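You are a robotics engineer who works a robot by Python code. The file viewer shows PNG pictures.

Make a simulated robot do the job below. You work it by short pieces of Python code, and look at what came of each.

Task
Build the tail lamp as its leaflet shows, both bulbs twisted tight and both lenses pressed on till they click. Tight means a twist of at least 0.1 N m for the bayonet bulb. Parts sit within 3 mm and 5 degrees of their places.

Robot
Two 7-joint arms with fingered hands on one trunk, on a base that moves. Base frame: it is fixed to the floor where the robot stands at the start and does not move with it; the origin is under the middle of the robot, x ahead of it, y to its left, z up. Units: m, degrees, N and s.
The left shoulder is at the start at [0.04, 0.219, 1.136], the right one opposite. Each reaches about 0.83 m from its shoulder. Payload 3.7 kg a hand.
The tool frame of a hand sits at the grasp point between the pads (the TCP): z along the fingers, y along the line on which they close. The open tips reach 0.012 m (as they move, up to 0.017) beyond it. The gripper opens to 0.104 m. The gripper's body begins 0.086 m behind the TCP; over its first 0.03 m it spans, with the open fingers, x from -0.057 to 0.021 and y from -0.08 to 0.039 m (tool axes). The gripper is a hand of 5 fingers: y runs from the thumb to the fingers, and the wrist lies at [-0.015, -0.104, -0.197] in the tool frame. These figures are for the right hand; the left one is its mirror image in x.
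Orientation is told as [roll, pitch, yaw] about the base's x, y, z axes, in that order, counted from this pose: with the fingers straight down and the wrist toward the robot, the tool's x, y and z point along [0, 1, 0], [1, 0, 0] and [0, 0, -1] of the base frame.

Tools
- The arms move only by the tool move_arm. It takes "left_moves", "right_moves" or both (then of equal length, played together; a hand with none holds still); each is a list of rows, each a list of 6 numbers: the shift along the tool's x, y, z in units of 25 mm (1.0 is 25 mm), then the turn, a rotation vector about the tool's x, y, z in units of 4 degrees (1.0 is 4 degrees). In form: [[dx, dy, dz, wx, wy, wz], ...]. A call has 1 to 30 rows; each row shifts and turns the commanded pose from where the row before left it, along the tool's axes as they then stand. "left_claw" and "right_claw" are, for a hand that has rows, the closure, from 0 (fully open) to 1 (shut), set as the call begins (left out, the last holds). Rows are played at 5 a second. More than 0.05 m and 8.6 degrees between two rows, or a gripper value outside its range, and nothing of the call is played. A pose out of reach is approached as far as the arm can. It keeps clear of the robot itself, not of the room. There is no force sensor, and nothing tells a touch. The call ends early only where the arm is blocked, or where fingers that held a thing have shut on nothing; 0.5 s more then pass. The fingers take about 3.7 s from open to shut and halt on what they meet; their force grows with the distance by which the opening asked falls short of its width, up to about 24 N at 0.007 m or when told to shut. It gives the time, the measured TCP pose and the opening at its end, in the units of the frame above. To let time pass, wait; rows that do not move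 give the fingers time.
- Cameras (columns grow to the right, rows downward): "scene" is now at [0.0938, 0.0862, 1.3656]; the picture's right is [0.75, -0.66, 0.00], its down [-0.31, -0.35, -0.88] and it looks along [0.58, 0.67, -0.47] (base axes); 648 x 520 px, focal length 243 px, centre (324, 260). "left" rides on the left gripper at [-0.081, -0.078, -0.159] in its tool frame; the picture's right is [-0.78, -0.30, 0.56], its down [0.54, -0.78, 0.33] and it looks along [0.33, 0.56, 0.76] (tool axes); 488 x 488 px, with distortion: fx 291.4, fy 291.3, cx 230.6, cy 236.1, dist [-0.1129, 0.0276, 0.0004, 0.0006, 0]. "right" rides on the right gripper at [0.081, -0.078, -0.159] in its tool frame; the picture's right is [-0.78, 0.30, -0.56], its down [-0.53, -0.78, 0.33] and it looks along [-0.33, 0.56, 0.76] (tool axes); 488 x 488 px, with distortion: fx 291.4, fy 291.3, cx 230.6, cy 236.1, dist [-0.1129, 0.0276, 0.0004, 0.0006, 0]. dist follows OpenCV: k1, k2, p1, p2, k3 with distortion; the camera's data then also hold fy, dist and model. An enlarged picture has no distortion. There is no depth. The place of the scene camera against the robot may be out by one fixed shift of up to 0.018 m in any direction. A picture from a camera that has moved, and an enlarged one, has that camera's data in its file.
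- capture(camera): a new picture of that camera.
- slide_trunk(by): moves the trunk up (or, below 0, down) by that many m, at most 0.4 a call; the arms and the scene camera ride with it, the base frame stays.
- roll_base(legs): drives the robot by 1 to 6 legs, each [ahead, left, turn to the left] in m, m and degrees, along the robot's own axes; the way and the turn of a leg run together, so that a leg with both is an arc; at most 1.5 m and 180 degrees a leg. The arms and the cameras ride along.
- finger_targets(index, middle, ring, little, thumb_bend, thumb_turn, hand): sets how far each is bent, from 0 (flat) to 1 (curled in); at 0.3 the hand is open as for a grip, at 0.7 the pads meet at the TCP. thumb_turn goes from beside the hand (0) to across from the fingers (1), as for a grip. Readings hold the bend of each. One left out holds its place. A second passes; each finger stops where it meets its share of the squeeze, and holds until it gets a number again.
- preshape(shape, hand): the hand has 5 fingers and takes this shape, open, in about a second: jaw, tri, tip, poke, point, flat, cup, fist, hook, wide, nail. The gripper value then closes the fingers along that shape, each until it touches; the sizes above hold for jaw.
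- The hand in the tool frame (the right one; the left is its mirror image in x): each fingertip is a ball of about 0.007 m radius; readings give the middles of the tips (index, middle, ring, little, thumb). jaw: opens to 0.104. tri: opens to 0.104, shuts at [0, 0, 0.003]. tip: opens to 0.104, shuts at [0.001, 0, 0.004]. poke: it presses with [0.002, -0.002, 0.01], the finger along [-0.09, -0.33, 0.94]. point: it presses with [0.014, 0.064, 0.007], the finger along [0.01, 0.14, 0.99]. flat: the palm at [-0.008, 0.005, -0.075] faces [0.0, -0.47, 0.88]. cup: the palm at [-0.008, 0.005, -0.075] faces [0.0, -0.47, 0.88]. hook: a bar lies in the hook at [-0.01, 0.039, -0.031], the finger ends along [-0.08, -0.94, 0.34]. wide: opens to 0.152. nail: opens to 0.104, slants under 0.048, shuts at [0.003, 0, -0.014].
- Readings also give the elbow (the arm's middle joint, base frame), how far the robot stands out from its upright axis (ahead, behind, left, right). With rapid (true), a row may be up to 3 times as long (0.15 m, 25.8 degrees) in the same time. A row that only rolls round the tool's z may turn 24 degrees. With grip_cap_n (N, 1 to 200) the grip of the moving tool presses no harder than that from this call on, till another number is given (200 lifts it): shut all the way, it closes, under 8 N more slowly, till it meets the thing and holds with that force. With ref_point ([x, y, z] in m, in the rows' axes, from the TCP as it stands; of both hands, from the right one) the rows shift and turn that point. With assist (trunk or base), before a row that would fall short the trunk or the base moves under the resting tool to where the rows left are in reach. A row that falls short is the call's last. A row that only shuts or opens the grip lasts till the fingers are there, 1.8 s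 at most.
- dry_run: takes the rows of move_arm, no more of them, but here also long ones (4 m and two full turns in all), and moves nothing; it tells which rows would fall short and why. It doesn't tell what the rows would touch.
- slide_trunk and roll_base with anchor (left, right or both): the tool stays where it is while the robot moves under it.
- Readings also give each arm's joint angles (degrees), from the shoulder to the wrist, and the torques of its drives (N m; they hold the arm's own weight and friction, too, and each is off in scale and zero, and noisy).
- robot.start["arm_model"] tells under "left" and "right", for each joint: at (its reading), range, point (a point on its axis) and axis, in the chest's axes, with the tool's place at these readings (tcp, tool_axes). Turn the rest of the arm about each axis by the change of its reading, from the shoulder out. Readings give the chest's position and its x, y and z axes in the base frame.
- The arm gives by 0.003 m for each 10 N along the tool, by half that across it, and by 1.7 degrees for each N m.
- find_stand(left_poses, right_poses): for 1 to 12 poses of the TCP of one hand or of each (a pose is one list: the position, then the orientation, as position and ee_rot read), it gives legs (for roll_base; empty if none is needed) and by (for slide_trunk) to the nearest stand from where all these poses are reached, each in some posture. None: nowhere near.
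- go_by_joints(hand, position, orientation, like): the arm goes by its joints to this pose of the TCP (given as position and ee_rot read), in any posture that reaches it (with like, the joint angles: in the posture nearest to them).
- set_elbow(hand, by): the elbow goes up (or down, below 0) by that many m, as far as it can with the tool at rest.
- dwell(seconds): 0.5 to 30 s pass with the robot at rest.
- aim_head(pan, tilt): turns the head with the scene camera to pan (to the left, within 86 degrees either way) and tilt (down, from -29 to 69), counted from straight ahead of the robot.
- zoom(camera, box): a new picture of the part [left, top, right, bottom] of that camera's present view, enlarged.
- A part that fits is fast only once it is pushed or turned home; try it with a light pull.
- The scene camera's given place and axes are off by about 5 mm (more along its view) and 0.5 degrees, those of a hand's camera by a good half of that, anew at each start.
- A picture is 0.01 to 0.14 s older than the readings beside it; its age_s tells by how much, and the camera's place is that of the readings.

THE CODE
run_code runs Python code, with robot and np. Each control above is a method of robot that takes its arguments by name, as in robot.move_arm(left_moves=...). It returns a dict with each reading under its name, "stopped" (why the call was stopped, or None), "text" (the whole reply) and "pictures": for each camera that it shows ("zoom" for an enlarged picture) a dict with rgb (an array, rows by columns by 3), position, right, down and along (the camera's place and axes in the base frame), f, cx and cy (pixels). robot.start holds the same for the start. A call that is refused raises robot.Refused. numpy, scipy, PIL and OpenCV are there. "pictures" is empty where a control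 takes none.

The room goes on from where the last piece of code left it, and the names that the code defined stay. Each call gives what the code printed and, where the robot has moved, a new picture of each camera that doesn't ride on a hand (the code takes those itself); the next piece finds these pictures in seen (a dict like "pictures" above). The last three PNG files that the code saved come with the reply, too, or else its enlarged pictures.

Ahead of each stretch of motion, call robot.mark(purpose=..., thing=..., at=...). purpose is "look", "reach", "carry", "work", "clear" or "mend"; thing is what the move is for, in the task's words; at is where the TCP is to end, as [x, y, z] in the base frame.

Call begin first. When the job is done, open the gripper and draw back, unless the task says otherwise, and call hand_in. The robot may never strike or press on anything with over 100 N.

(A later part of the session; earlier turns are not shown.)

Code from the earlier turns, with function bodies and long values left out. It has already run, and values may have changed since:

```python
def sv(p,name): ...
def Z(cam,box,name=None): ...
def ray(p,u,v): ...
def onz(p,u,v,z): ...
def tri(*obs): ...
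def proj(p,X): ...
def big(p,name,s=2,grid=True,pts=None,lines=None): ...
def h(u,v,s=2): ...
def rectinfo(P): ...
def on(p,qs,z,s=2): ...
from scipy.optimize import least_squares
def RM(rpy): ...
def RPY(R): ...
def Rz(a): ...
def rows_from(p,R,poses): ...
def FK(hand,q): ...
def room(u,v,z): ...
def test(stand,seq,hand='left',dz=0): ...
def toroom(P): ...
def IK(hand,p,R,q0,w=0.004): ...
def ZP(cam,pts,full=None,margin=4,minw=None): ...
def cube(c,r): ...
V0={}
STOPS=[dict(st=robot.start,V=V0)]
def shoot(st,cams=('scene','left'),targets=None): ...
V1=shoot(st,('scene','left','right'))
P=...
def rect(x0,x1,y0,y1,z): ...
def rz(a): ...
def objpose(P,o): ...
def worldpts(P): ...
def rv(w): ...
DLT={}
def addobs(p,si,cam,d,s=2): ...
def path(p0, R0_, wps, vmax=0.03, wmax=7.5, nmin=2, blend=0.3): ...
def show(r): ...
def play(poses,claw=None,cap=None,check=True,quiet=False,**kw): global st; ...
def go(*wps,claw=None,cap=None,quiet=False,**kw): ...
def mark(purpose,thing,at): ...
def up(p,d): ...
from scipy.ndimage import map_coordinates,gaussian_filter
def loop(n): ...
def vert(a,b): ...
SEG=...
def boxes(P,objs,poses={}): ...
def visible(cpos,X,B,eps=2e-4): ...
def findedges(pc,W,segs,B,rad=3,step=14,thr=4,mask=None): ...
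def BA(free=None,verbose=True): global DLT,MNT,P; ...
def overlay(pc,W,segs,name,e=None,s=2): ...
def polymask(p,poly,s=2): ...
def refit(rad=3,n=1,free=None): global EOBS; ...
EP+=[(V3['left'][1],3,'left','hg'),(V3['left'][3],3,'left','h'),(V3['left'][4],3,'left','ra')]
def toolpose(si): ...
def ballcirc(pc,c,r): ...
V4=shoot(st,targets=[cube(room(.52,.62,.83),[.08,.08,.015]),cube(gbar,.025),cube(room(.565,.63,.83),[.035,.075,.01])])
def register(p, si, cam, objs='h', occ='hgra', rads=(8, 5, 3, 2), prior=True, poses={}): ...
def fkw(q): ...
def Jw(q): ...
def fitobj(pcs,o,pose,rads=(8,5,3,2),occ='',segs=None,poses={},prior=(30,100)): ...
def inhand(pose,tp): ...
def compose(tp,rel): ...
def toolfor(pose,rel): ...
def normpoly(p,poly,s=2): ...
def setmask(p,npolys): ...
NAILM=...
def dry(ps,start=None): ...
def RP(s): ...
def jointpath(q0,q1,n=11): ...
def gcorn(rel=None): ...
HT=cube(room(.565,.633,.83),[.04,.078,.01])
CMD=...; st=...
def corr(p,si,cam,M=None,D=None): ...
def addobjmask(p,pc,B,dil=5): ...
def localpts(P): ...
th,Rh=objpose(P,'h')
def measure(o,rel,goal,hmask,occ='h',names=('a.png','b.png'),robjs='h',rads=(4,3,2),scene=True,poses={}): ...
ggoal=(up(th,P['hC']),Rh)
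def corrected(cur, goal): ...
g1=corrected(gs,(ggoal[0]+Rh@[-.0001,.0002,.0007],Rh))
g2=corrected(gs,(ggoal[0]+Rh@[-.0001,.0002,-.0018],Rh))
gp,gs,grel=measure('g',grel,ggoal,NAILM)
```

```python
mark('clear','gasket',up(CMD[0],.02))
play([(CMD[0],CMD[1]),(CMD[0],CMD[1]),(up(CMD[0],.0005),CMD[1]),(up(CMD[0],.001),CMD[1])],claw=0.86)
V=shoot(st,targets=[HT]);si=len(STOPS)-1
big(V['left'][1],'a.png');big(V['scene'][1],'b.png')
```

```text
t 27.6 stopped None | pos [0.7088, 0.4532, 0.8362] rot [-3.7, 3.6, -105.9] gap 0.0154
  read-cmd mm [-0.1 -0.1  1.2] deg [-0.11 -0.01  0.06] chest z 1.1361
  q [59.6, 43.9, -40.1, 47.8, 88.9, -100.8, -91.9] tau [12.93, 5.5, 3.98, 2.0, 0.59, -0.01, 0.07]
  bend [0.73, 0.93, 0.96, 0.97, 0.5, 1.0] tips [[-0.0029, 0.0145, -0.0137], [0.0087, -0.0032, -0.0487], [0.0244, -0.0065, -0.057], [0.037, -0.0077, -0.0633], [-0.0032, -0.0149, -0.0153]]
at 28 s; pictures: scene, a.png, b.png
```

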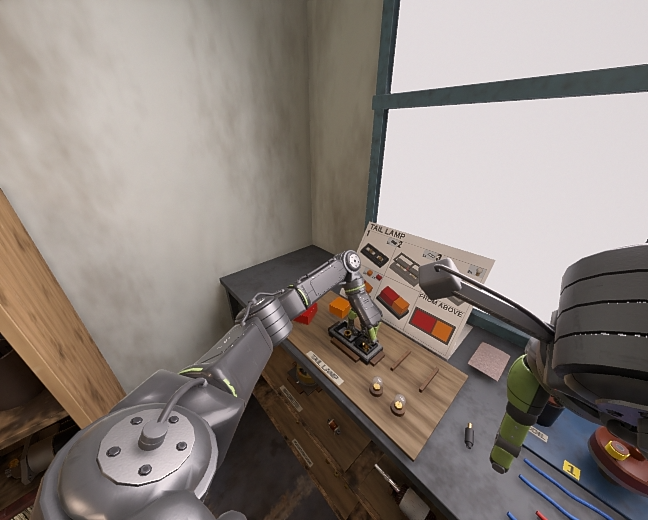

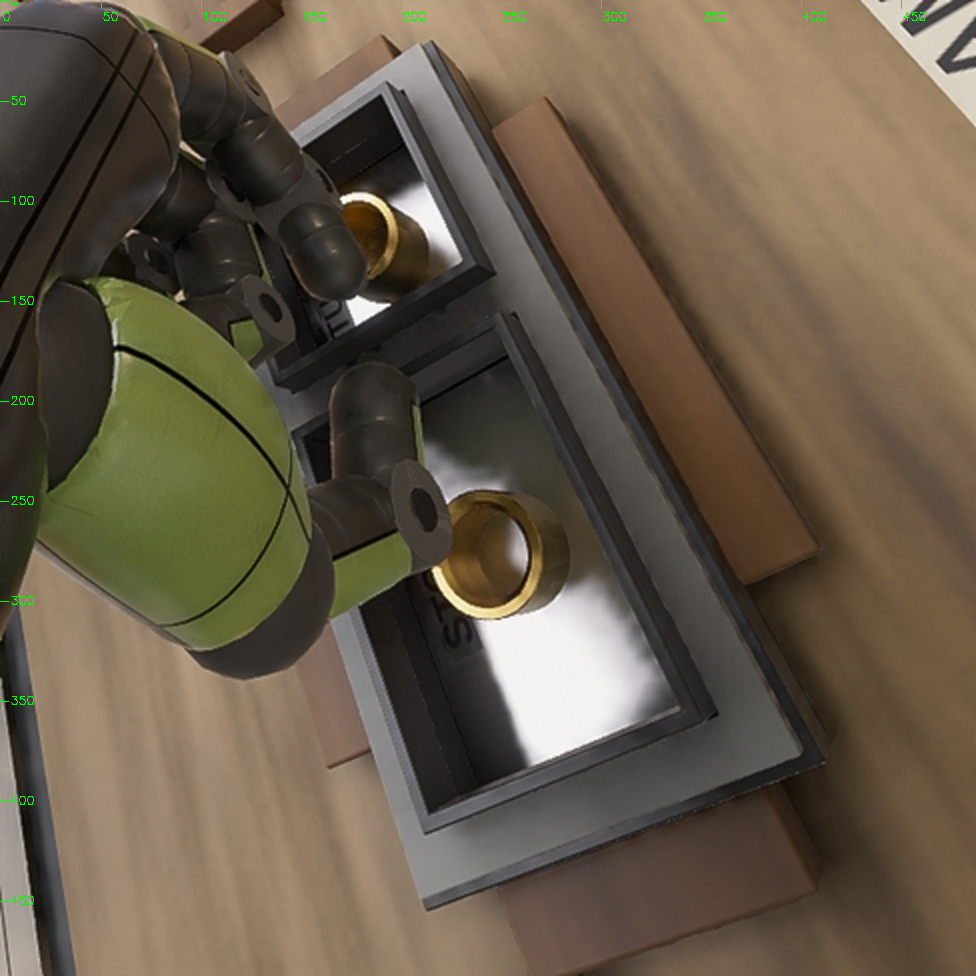

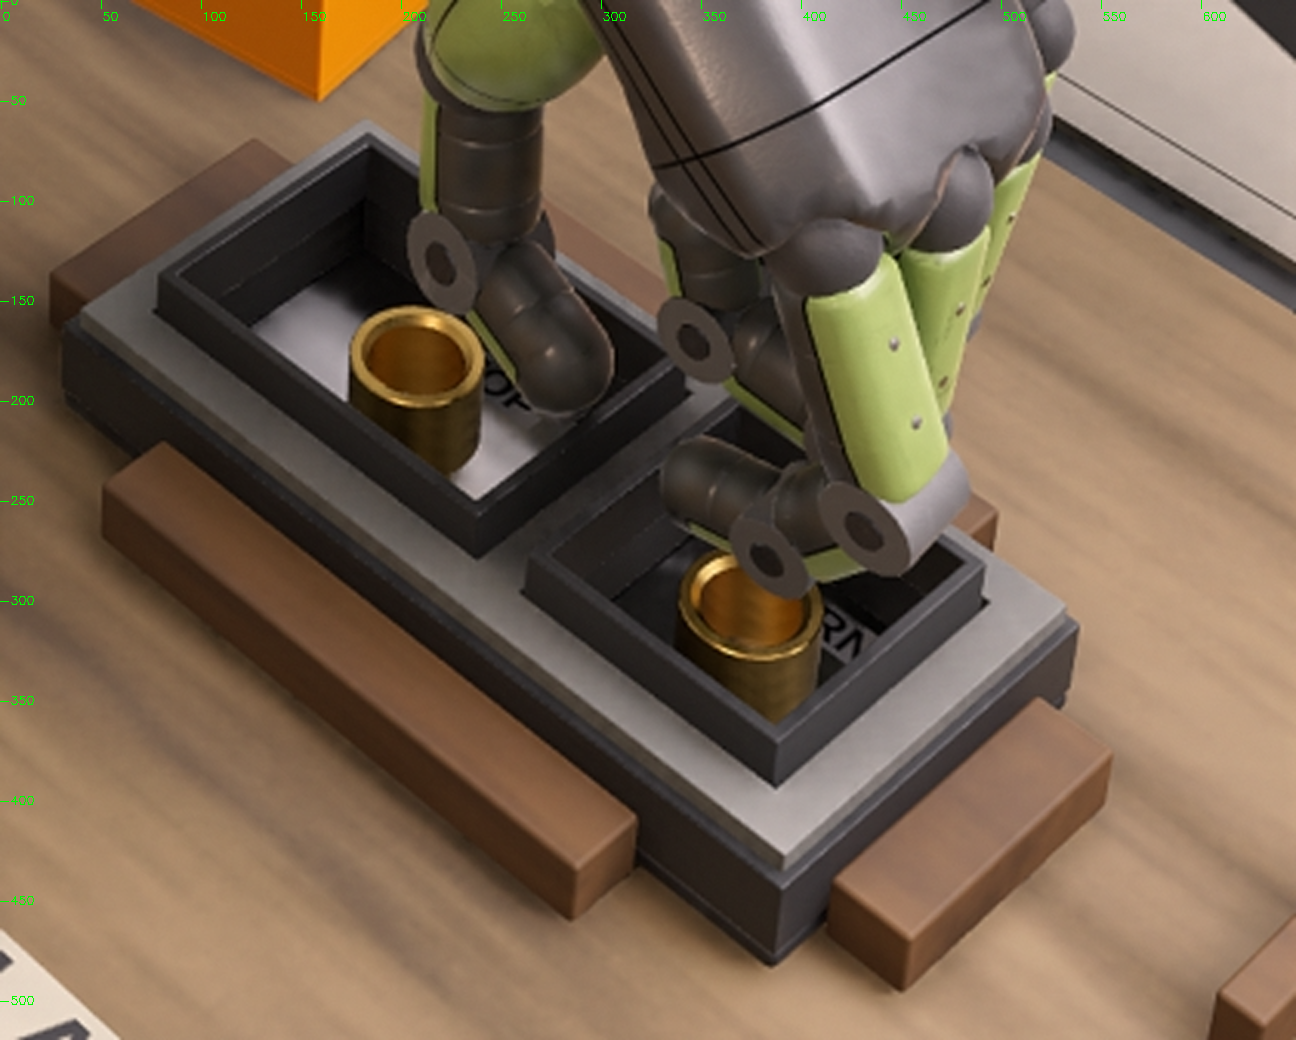

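```python
gseat=(up(th,P['hH']),Rh)
s=V['scene'][1];register(s,si,'scene',occ='hg',poses={'g':gseat},rads=(5,3,2));p=setmask(V['left'][1],NAILM);DLT[(si,'left')]=DLT[(si-1,'left')].copy();register(p,si,'left',occ='hg',poses={'g':gseat},rads=(5,3,2))
gs,Ws,E=fitobj([corr(s,si,'scene'),corr(p,si,'left')],'g',gseat,rads=(4,3,2),occ='h');print((gs[0]-gseat[0])@Rh*1e3)
overlay(corr(s,si,'scene'),Ws,SEG['g'],'c.png',E[0][1:])
big(V1['left'][2],'a.png');big(V1['scene'][2],'b.png');big(V1['right'][2],'c.png')
```

```text
reg (13, 'scene') [ 1.   0.7 -1.1 -0.4 -0.9 -0.3] n 189 med 0.51
reg (13, 'left') [ 0.5  0.6 -1.8 -0.4 -0.3  0.3] n 113 med 0.52
fit g [0.7089 0.4658 0.828 ] [ -0.12   0.03 -14.3 ] n 184 med 0.32
[-0.1676 -0.4947  0.6524]
at 28 s; pictures: a.png, b.png, c.png
```

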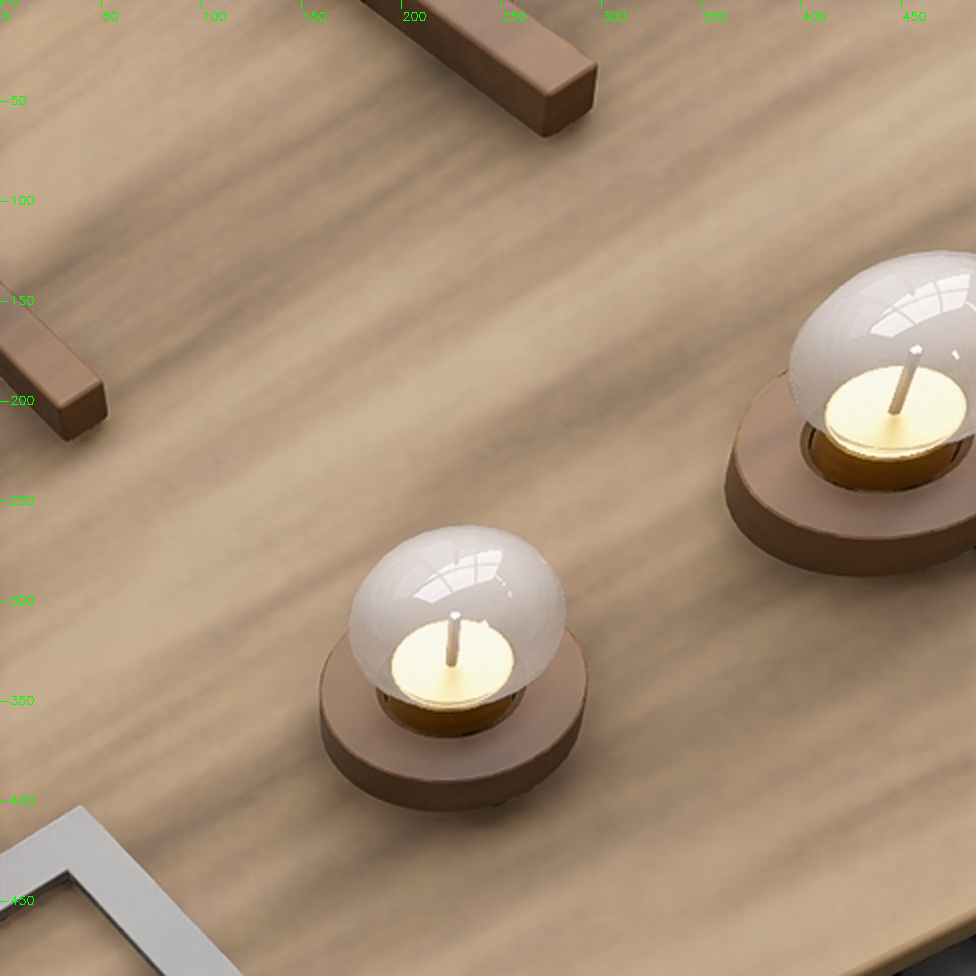

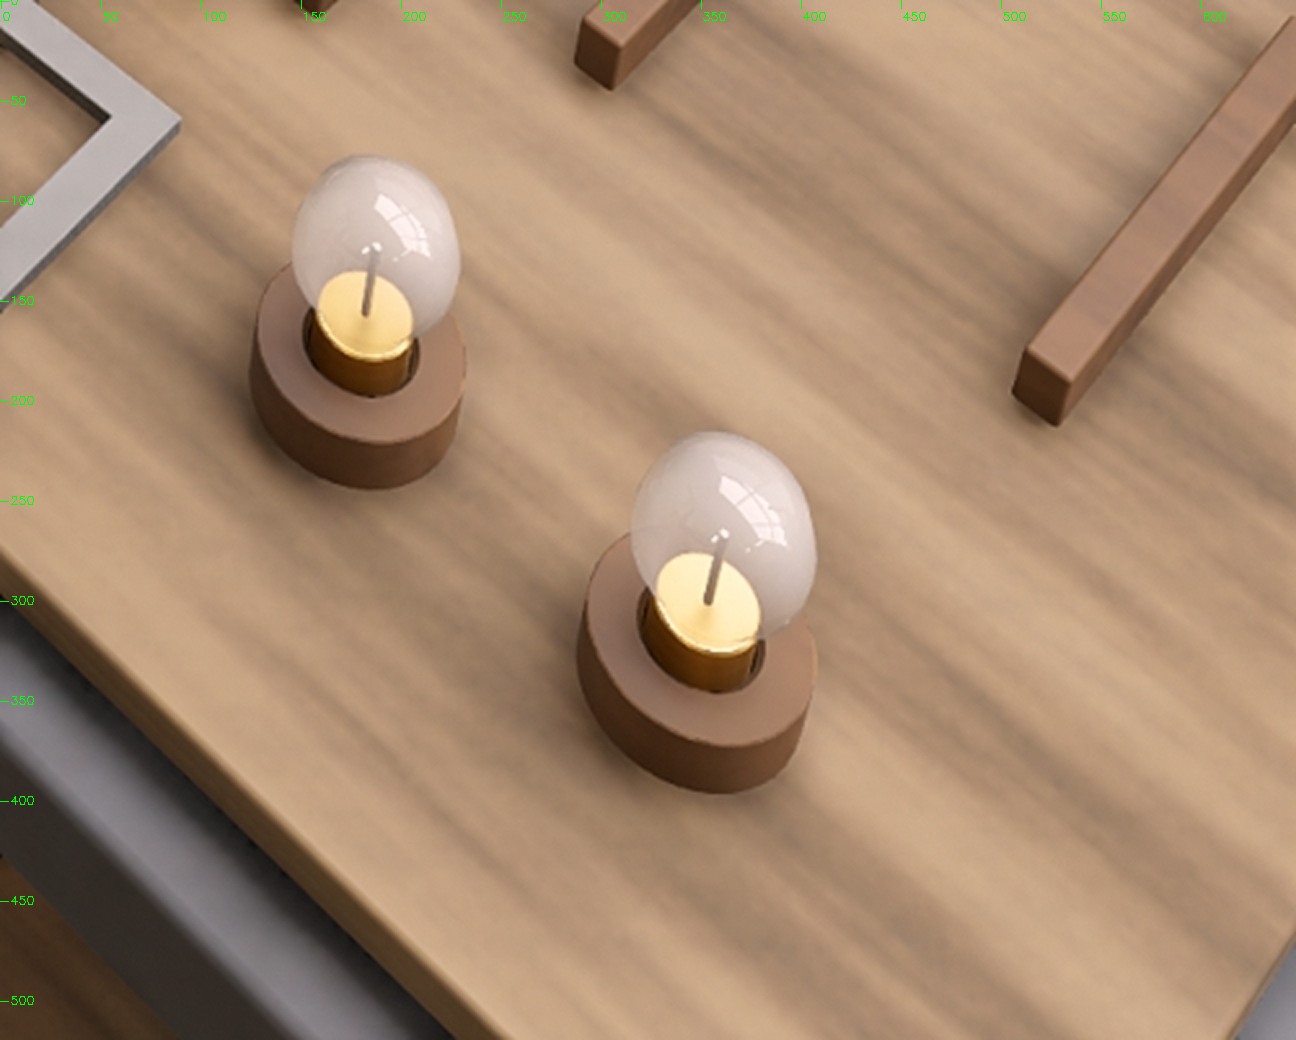

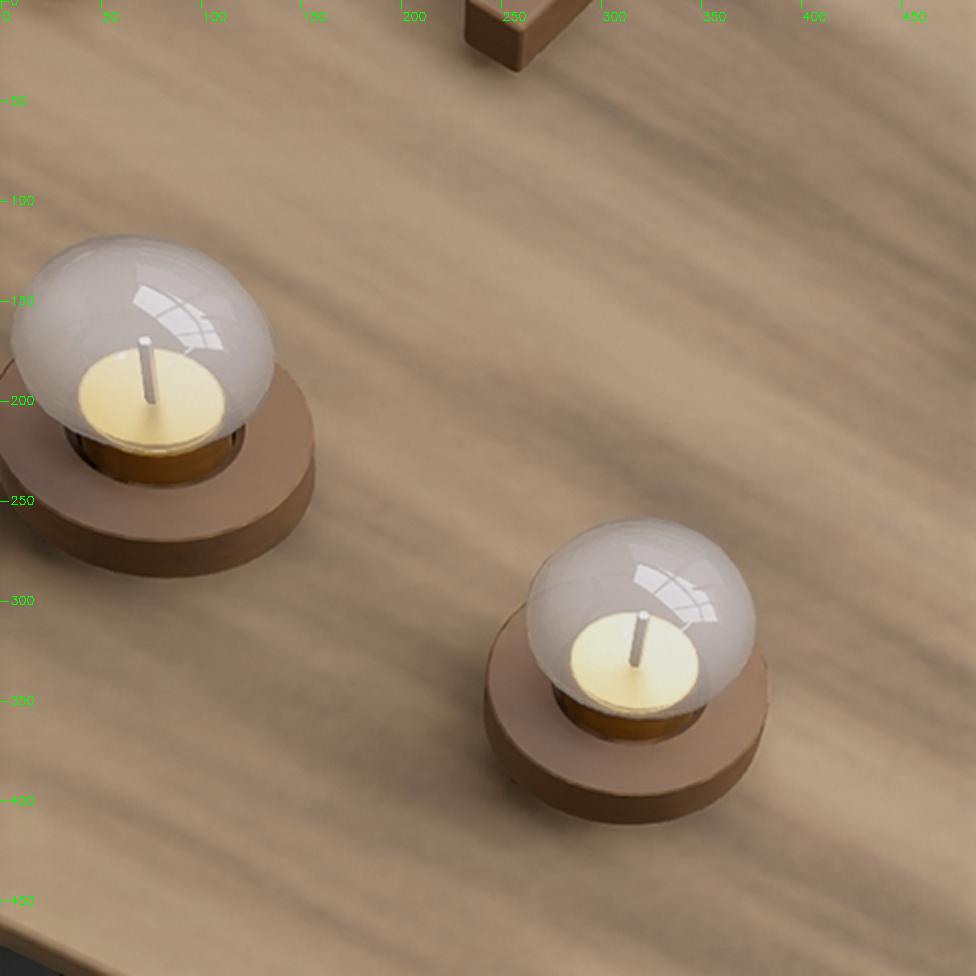

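```python
cl,cs_,cr=[corr(V1[c][2],1,c) for c in('left','scene','right')]
cap1,e=tri((cl,*h(452,663)),(cs_,*h(365,314)));print(cap1,e,tri((cl,*h(452,663)),(cs_,*h(365,314)),(cr,*h(151,401))))
cap2,e=tri((cl,*h(895,410)),(cs_,*h(708,601)));print(cap2,e)
def curveedges(pc,X,rad,thr=4):
    im=gaussian_filter(np.asarray(pc['rgb'],float),(0.8,0.8,0));q=proj(pc,X);n=len(q);out=[];ds=np.arange(-rad-1,rad+1.01,0.25);Hh,Ww=im.shape[:2];m=pc.get('mask')
    for i in range(1,n-1):
        c=q[i];e=q[i+1]-q[i-1];e/=np.linalg.norm(e);nv=np.array([-e[1],e[0]])
        if not(rad+3<c[0]<Ww-rad-4 and rad+3<c[1]<Hh-rad-4) or (m is not None and m[int(c[1]),int(c[0])]): continue
        G=c+ds[:,None,None]*nv+np.arange(-2,3)[None,:,None]*e
        pr_=np.stack([map_coordinates(im[...,k],[G[...,1],G[...,0]],order=1).mean(1) for k in range(3)],1)
        g=gaussian_filter(np.linalg.norm(pr_[4:]-pr_[:-4],axis=1),1.5);dd=ds[2:-2]
        pk=[j for j in range(1,len(g)-1) if g[j]>=g[j-1] and g[j]>g[j+1] and g[j]>thr]
        if not pk: continue
        j=max(pk,key=lambda j:g[j]**.5*np.exp(-.5*(dd[j]/(rad*.6))**2));out.append((i,*(c+dd[j]*nv),*nv))
    return np.array(out).reshape(-1,5)
def fitcurves(pcs,fn,x0,rads=(8,5,3,2),prior=30):
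    x=np.array(x0,float)
    for rad in rads:
        E=[[curveedges(pc,X,rad) for X in fn(pc,x)] for pc in pcs]
        def f(y):
            r=[(y-x0)/prior]
            for pc,Ee in zip(pcs,E):
                for X,e in zip(fn(pc,y),Ee):
                    if len(e):
                        d=((proj(pc,X[e[:,0].astype(int)])-e[:,1:3])*e[:,3:]).sum(1)/(.25*rad);r.append(np.sign(d)*np.sqrt(np.log1p(d*d)))
            return np.concatenate(r)
        s=least_squares(f,x);x=s.x
    return x,float(np.median(np.abs(s.fun)))
def circ(c,r,ax=(0,0,1.)):
    ax=np.array(ax)/np.linalg.norm(ax);a=np.cross(ax,[0,1.,0]);a/=np.linalg.norm(a);b=np.cross(ax,a);t=np.linspace(0,2*np.pi,41)[:,None]
    return np.array(c)+r*(np.cos(t)*a+np.sin(t)*b)
pcs=[cl,cs_,corr(V0['left'][2],0,'left'),corr(V0['scene'][2],0,'scene'),corr(V0['right'][2],0,'right')]
BUL=[]
for cap in (cap1,cap2):
    g,m=fitcurves(pcs,lambda pc,x:[ballcirc(pc,x[:3]*1e-3,x[3]*1e-3)],np.r_[up(cap,.011)*1e3,13]);c,m2=fitcurves(pcs,lambda pc,x:[circ(x[:3]*1e-3,x[3]*1e-3)],np.r_[cap*1e3,7.5],rads=(4,3,2))
    k,m3=fitcurves(pcs,lambda pc,x:[circ(x[:3]*1e-3,x[3]*1e-3)],np.r_[up(cap,-.008)*1e3,17],rads=(6,4,3,2))
    print(g,m,c,m2,k,m3);BUL.append((g*1e-3,c*1e-3,k*1e-3))
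big(cs_,'a.png',lines=sum([[ballcirc(cs_,g[:3],g[3]),circ(c[:3],c[3]),circ(k[:3],k[3]),circ([*k[:2],P['zb']],k[3])] for g,c,k in BUL],[]))
W=worldpts(P);pcs=[corr(*o[:3]) for o in EP if 'h' in o[3] and o[1] in(1,2,3,4,6)]
SOC={}
for n in('sA','sB'):
    x,m=fitcurves(pcs,lambda pc,x:[circ(x[:3]*1e-3,x[3]*1e-3)],np.r_[W[n]*1e3,10.5],rads=(4,3,2));print(n,W[n],x,m);SOC[n]=x*1e-3
pc=corr(V4['left'][3],4,'left')
big(pc,'b.png',lines=sum([[circ(W[n],.0105),circ(up(W[n],-.001),.008),circ(up(W[n],-.0155),.008)] for n in SOC],[]))
```

```text
[0.6027 0.3538 0.8287] [0.0, 0.0] (array([0.6025, 0.3537, 0.8286]), [0.2, 0.3, 0.5])
[0.5879 0.2955 0.8289] [0.0, 0.0]
[602.8447 353.6894 841.8991  12.3406] 1.057914458891517 [602.8206 353.8251 828.3124   7.2843] 0.5017037693273807 [602.9582 353.7805 821.4863  15.9113] 0.5151537034707139
[587.8427 295.6826 843.5348  12.5011] 0.7470096549419906 [587.8349 295.5943 828.6354   7.2056] 0.5343161834329032 [587.9593 295.5554 821.7835  15.9926] 0.47499093191753616
sA [0.7163 0.4943 0.83  ] [716.4105 494.602  830.3933  10.7548] 0.5370076759997542
sB [0.6993 0.4274 0.83  ] [699.1106 427.695  830.8607  10.7954] 0.4748230544459336
at 28 s; pictures: a.png, b.png
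```

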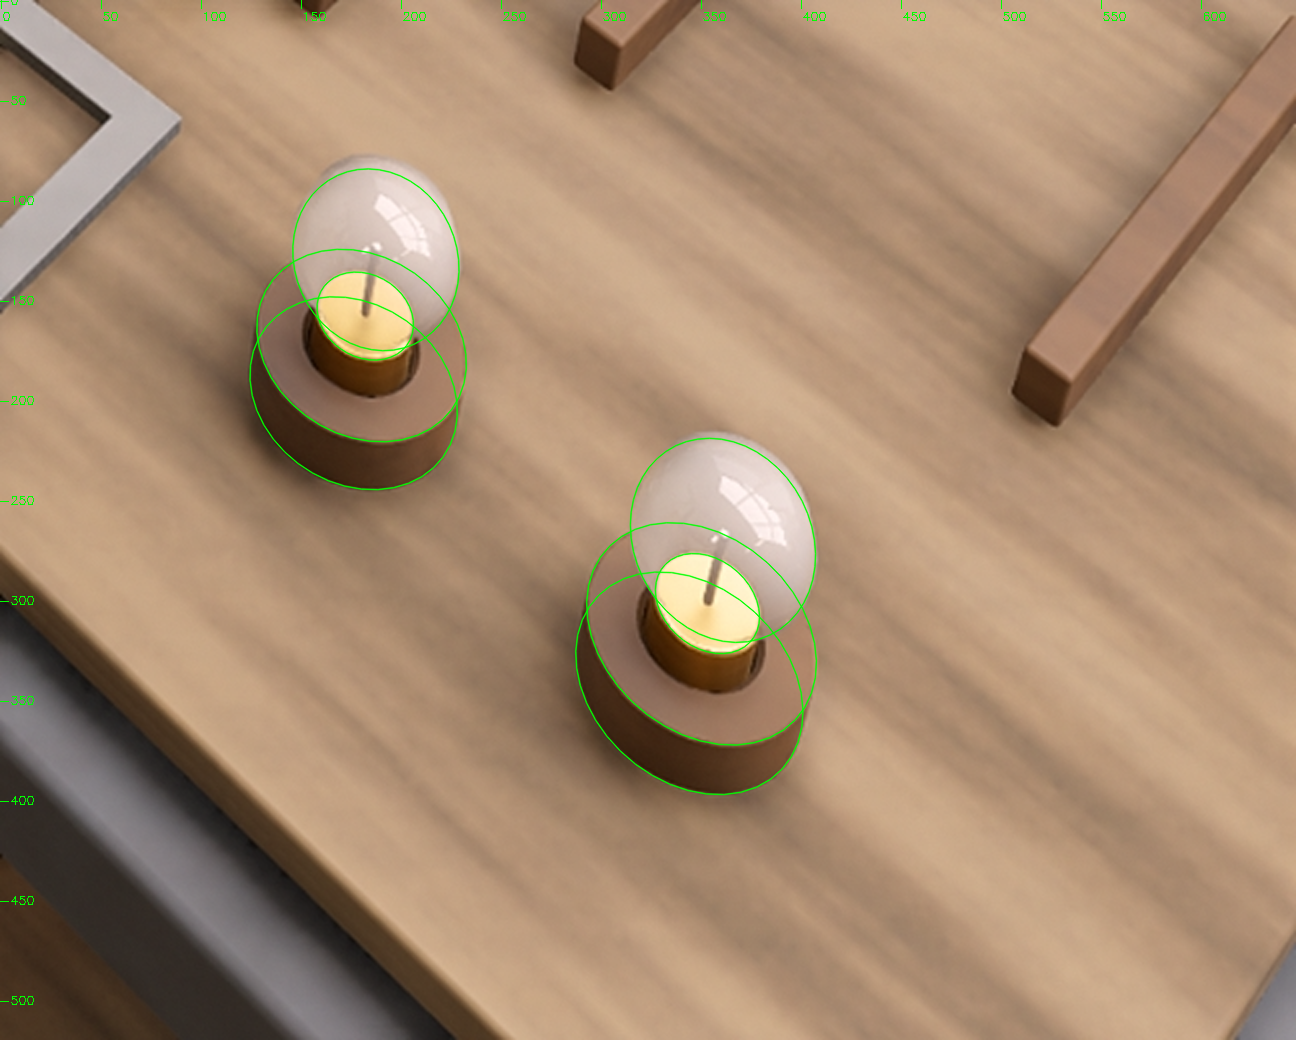

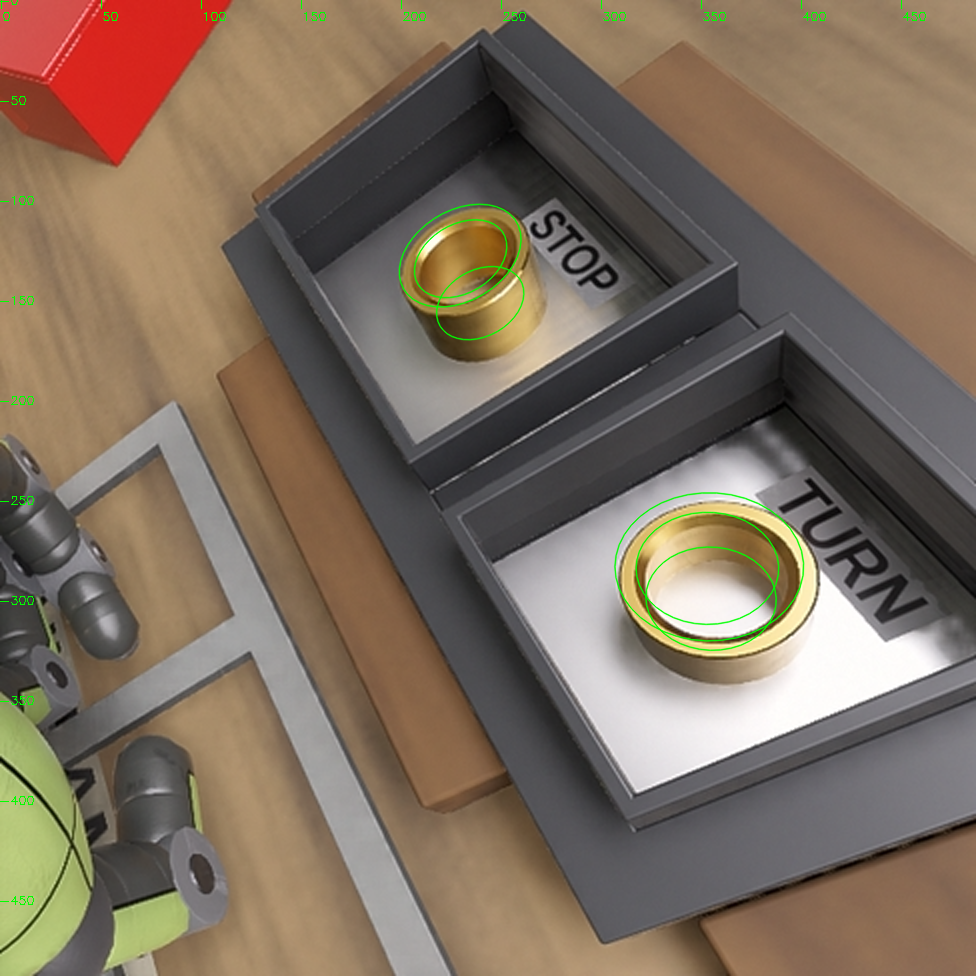

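```python
DLT[(4,'left')]=np.zeros(6)
addobs(V4['left'][3],4,'left',dict(H_nl=(221,245),H_nr=(605,944),A_fl=(484,27),A_fr=(739,263),B_fl=(791,311),A_nr=(409,463),B_nl=(440,513)))
BA(verbose=False);refit(3,2)
th,Rh=objpose(P,'h');W=worldpts(P);pcs=[corr(*o[:3]) for o in EP if 'h' in o[3] and o[1] in(1,2,3,4,6)]
for n in('sA','sB'):
    x,m=fitcurves(pcs,lambda pc,x:[circ(x[:3]*1e-3,x[3]*1e-3)],np.r_[W[n]*1e3,10.5],rads=(4,3,2));print(n,W[n],x,m);SOC[n]=x*1e-3
pcs=[corr(V1['left'][2],1,'left'),corr(V1['scene'][2],1,'scene'),corr(V0['left'][2],0,'left'),corr(V0['scene'][2],0,'scene'),corr(V0['right'][2],0,'right')]
BP=[]
for cap in (cap1,cap2):
    c,m2=fitcurves(pcs,lambda pc,x:[circ(x[:3]*1e-3,x[3]*1e-3)],np.r_[cap*1e3,7.3],rads=(4,3,2));print(c);BP.append(np.r_[c[:2]*1e-3,P['zb']+.034])
Rb=RM([0,0,-55])
mark('reach','first bulb',BP[0])
go((up(CMD[0],.05),CMD[1]),(BP[0]+[.012,.012,.065],RM([0,0,-60])),claw=0.55,cap=200,blend=.45)
st=robot.preshape(shape='tri',hand='left');show(st)
```

```text
cost 318.72335987136347 4295
hx 709.2±0.6, hy 466.2±0.6, ha -14.3±0.1, zb 809.7±2.1, hH 17.6±0.1, hC 29.7±0.1, hS 20.2±0.3, W 71.6±0.2, L 150.0±0.4, cw 50.0±0.1, la 70.0±0.2, lb 47.8±0.1, g 10.1±0.1, t 2.2±0.0, gx 612.3±0.5, gy 474.3±0.5, ga 167.7±0.1, gt 3.7±0.1, GW 68.0±0.2, GL 146.0±0.4, c 0.8±0.0, rx 725.9±0.7, ry 660.1±0.7, ra 101.6±0.2, ax 810.4±0.8, ay 572.9±0.7, aa 83.3±0.2, lm 2.9±0.0, lh 34.9±0.1, rs 10.5±100.0
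scene [ 7.8  1.6 -7.3 -2.3  7.6  2.4] [1.6 2.  1.9 1.4 2.3 1.7]
left [-0.2 -0.9  4.5 -2.2 -2.  -2. ] [1.2 0.8 1.5 1.5 1.2 1.8]
right [-0.3 -0.8 -2.8 -3.8 -1.2  0.9] [1.5 1.4 2.  2.4 2.5 2.5]
(0, 'left') [ 0.2 -0.4  0.4 -0.3 -3.3 -0.3]
(0, 'right') [-0.   0.3  0.3  0.1  0.8 -0.6]
(0, 'scene') [-1.3 -0.4 -0.   0.1  0.2  0.2]
(1, 'left') [-0.1 -0.6 -0.3 -0.1 -0.2 -1.6]
(1, 'scene') [ 1.  -0.1 -0.2 -0.1  0.  -0.1]
(2, 'left') [ 0.4  2.2 -0.3  0.4  0.5  0.4]
(3, 'left') [-0.6 -0.5  0.2 -1.9  1.6  0.2]
(3, 'scene') [ 0.3  0.   0.3 -0.2 -0.1 -0.5]
(4, 'left') [ 0.  -0.8  0.9  0.1 -0.9  0.1]
(6, 'left') [ 0.7  0.3 -1.1 -1.1  0.   0.6]
(7, 'left') [-0.4 -0.1 -0.2 -0.5  0.4  1.4]
(8, 'left') [-0.1 -0.   0.1  0.1 -0.2  0.2]
sA [0.7164 0.4943 0.83  ] [716.4205 494.5839 830.406   10.75  ] 0.5439640345641993
sB [0.6993 0.4274 0.83  ] [699.1237 427.6762 830.8609  10.7961] 0.46768179355124573
[602.815  353.7943 828.3327   7.2846]
[587.8424 295.5759 828.6431   7.2037]
t 30.2 stopped None | pos [0.6143, 0.3653, 0.9112] rot [-0.1, -0.1, -60.1] gap 0.045
  read-cmd mm [-0.5 -0.5  2.5] deg [-0.14  0.04 -0.1 ] chest z 1.1362
  q [36.7, 66.8, -30.2, 112.5, 83.1, -68.4, -11.8] tau [8.61, 7.77, 6.07, 0.28, 0.23, 0.69, 0.02]
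  bend [0.6, 0.93, 0.95, 0.96, 0.4, 1.0] tips [[-0.0005, 0.0308, -0.0146], [0.0076, -0.0024, -0.0465], [0.0251, -0.007, -0.056], [0.0369, -0.0092, -0.0614], [-0.0005, -0.0304, -0.0141]]
t 31.1 stopped None | pos [0.6144, 0.3651, 0.9113] rot [-0.1, -0.1, -60.1] gap 0.0969
  read-cmd mm [-0.4 -0.7  2.6] deg [-0.14  0.04 -0.1 ] chest z 1.1362
  q [36.7, 66.8, -30.2, 112.4, 83.2, -68.4, -11.9] tau [8.43, 7.8, 6.27, 0.81, 0.18, 0.82, 0.08]
  bend [0.31, 0.32, 0.95, 0.96, 0.33, 0.99] tips [[-0.0082, 0.0559, 0.004], [0.0092, 0.0559, 0.0039], [0.0251, -0.007, -0.056], [0.0369, -0.0092, -0.0614], [-0.0008, -0.0582, 0.0023]]
at 31 s; pictures: scene
```

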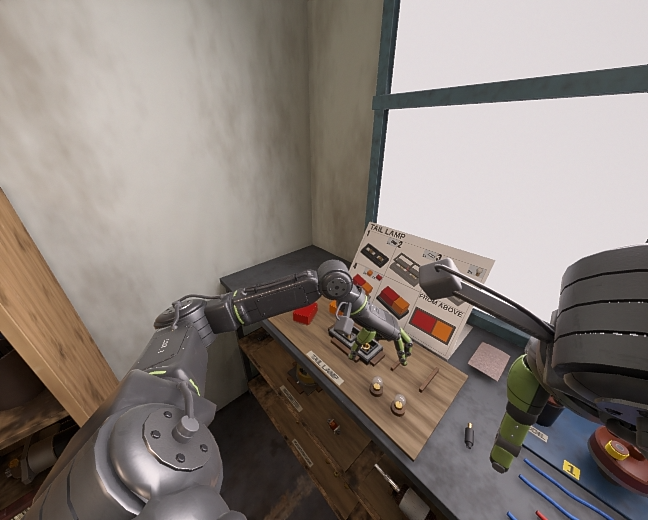

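```python
go((up(BP[0],.042),Rb),(up(BP[0],.018),Rb),claw=0.62,vmax=0.009)
V=shoot(st,targets=[cube(BP[0],.035),HT]);si=len(STOPS)-1
def tipsw(si):
    tp,tR=toolpose(si);return np.array(STOPS[si]['st']['left_fingertips'])@tR.T+tp
pc=corr(V['left'][1],si,'left');T=tipsw(si);print(T[[0,1,4]],BP[0])
big(pc,'a.png',lines=[ballcirc(pc,BP[0],.0125),circ(up(BP[0],-.015),.0073)]+[ballcirc(pc,T[i],.0075) for i in(0,1,4)])
big(V['scene'][1],'b.png');big(V['left'][0],'c.png')
```

```text
t 35.4 stopped None | pos [0.6019, 0.3533, 0.8622] rot [0.0, -0.1, -55.2] gap 0.0402
  read-cmd mm [-0.9 -0.5  0.5] deg [-0.08 -0.06 -0.2 ] chest z 1.1362
  q [29.8, 66.4, -32.6, 116.0, 73.4, -61.2, -3.5] tau [7.8, 8.0, 6.22, 0.99, 0.0, 0.86, 0.05]
  bend [0.55, 0.55, 0.95, 0.96, 0.55, 1.0] tips [[-0.0086, 0.0254, 0.0045], [0.0085, 0.0275, 0.0023], [0.025, -0.0071, -0.0553], [0.0361, -0.009, -0.0624], [-0.0002, -0.0268, 0.0033]]
[[0.6093 0.3275 0.8577]
 [0.6246 0.3356 0.8599]
 [0.5864 0.3752 0.8589]] [0.6028 0.3538 0.8437]
at 35 s; pictures: scene, a.png, b.png, c.png
```

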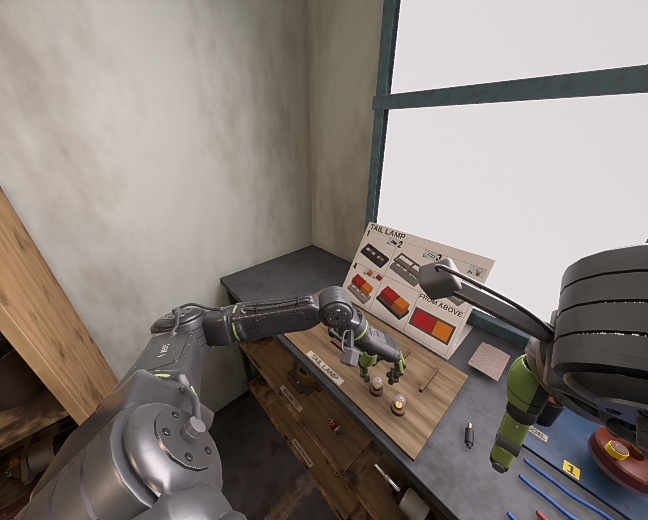

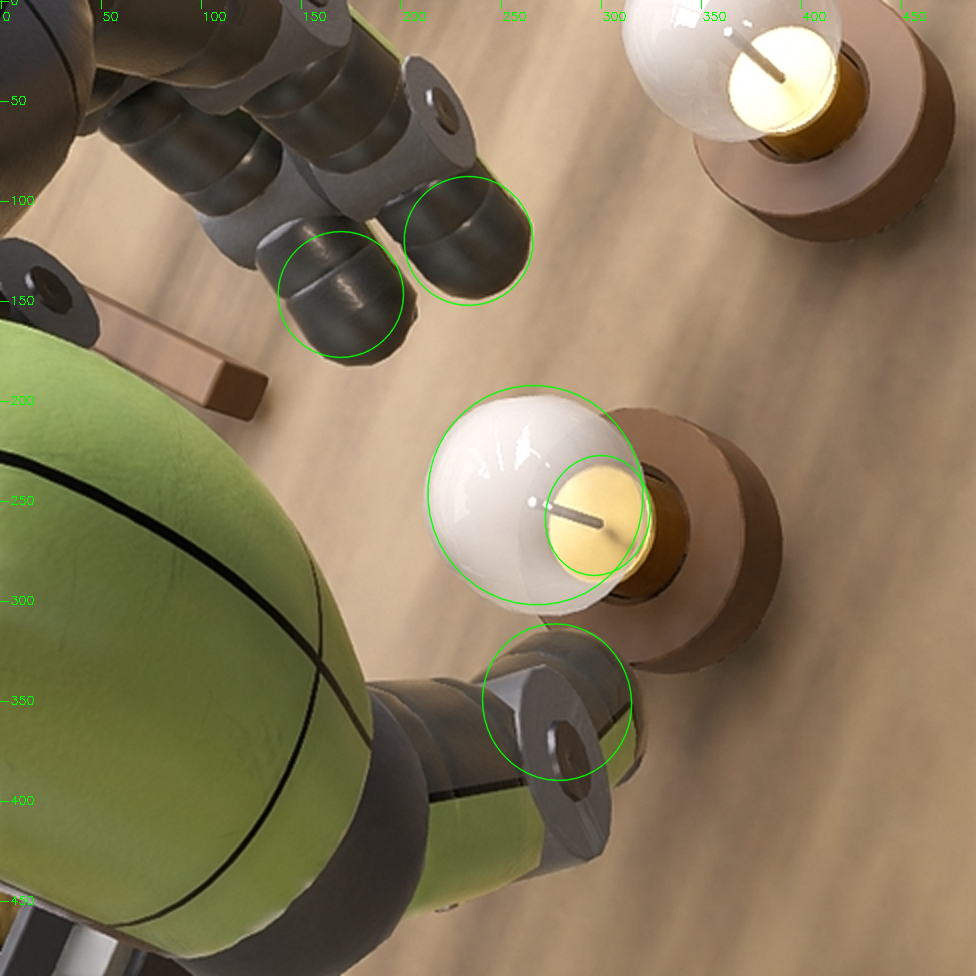

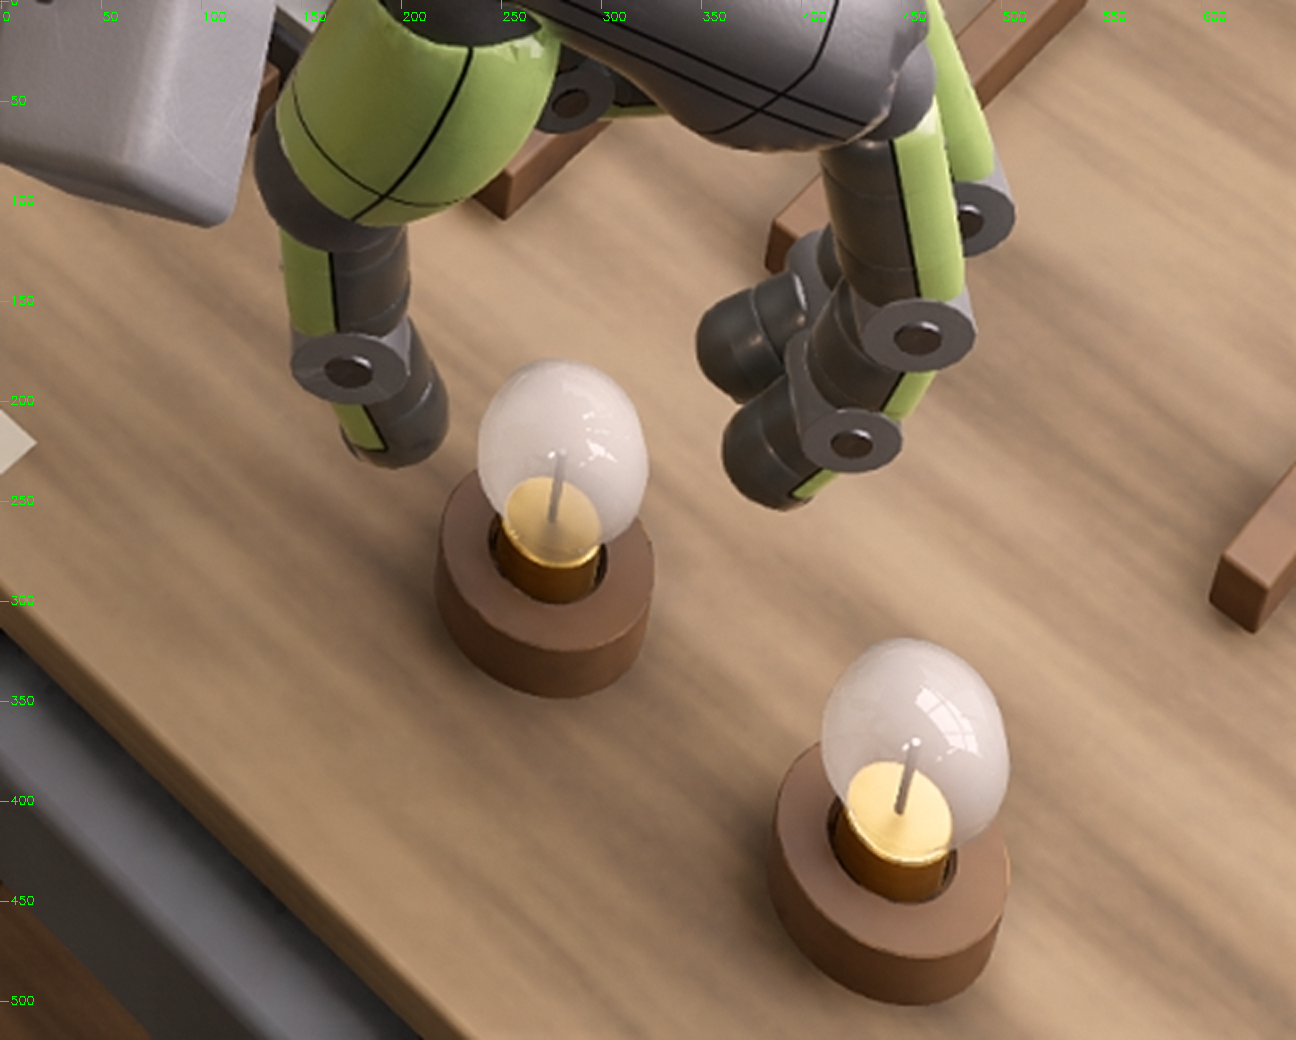

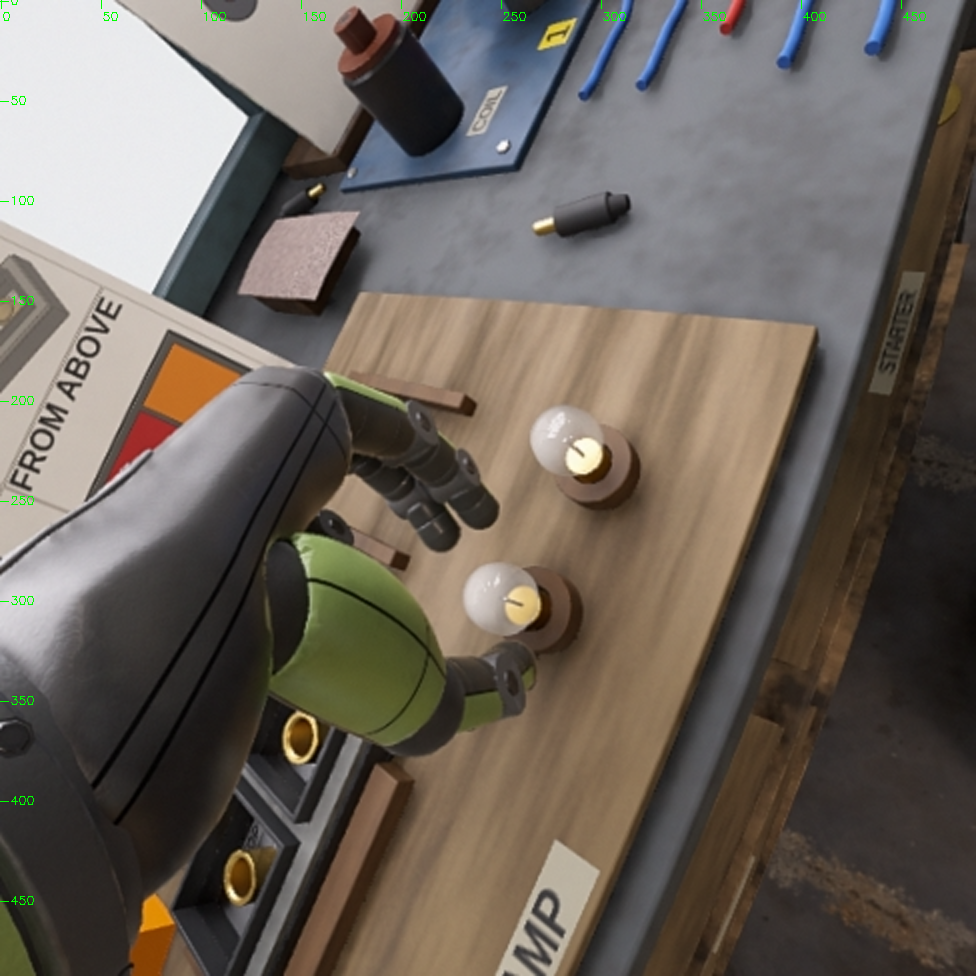

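```python
tb=BP[0]+Rb@[.0005,-.0017,-.0035]
mark('reach','first bulb',tb)
go((tb,Rb),vmax=0.008)
play([(tb,Rb)],claw=1.0,cap=12)
V=shoot(st,targets=[cube(BP[0],.025),cube(up(BP[0],-.006),.008)]);si=len(STOPS)-1
pc=corr(V['left'][1],si,'left');T=tipsw(si);print(T[[0,1,4]],BP[0])
big(pc,'a.png',lines=[ballcirc(pc,BP[0],.0125),circ(up(BP[0],-.015),.0073)])
big(V['scene'][1],'b.png');big(V['left'][2],'c.png')
```

```text
t 36.1 stopped None | pos [0.6024, 0.3555, 0.8487] rot [0.0, -0.1, -55.2] gap 0.0398
  read-cmd mm [0.2 0.  1.5] deg [-0.08 -0.06 -0.2 ] chest z 1.1362
  q [27.9, 66.4, -33.2, 115.3, 72.4, -59.0, -4.3] tau [7.99, 8.24, 6.17, 1.42, 0.05, 0.82, 0.09]
  bend [0.55, 0.54, 0.95, 0.96, 0.55, 1.0] tips [[-0.008, 0.0272, 0.0042], [0.009, 0.0264, 0.0037], [0.025, -0.0071, -0.0553], [0.0361, -0.009, -0.0624], [-0.0002, -0.0268, 0.0033]]
t 38.0 stopped None | pos [0.6025, 0.3554, 0.849] rot [0.0, -0.1, -55.2] gap 0.0176
  read-cmd mm [ 0.3 -0.1  1.8] deg [-0.08 -0.06 -0.2 ] chest z 1.1362
  q [27.9, 66.4, -33.1, 115.3, 72.4, -59.0, -4.3] tau [7.82, 8.46, 6.13, 1.37, 0.07, 0.67, 0.09]
  bend [0.64, 0.65, 0.98, 1.0, 0.62, 1.0] tips [[-0.0092, 0.0149, 0.004], [0.0089, 0.0135, 0.0039], [0.025, -0.0069, -0.0603], [0.0356, -0.0079, -0.0657], [-0.0005, -0.0187, 0.0031]]
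[[0.6035 0.3379 0.845 ]
 [0.6175 0.3494 0.8451]
 [0.5914 0.3705 0.8459]] [0.6028 0.3538 0.8437]
at 38 s; pictures: scene, a.png, b.png, c.png
```

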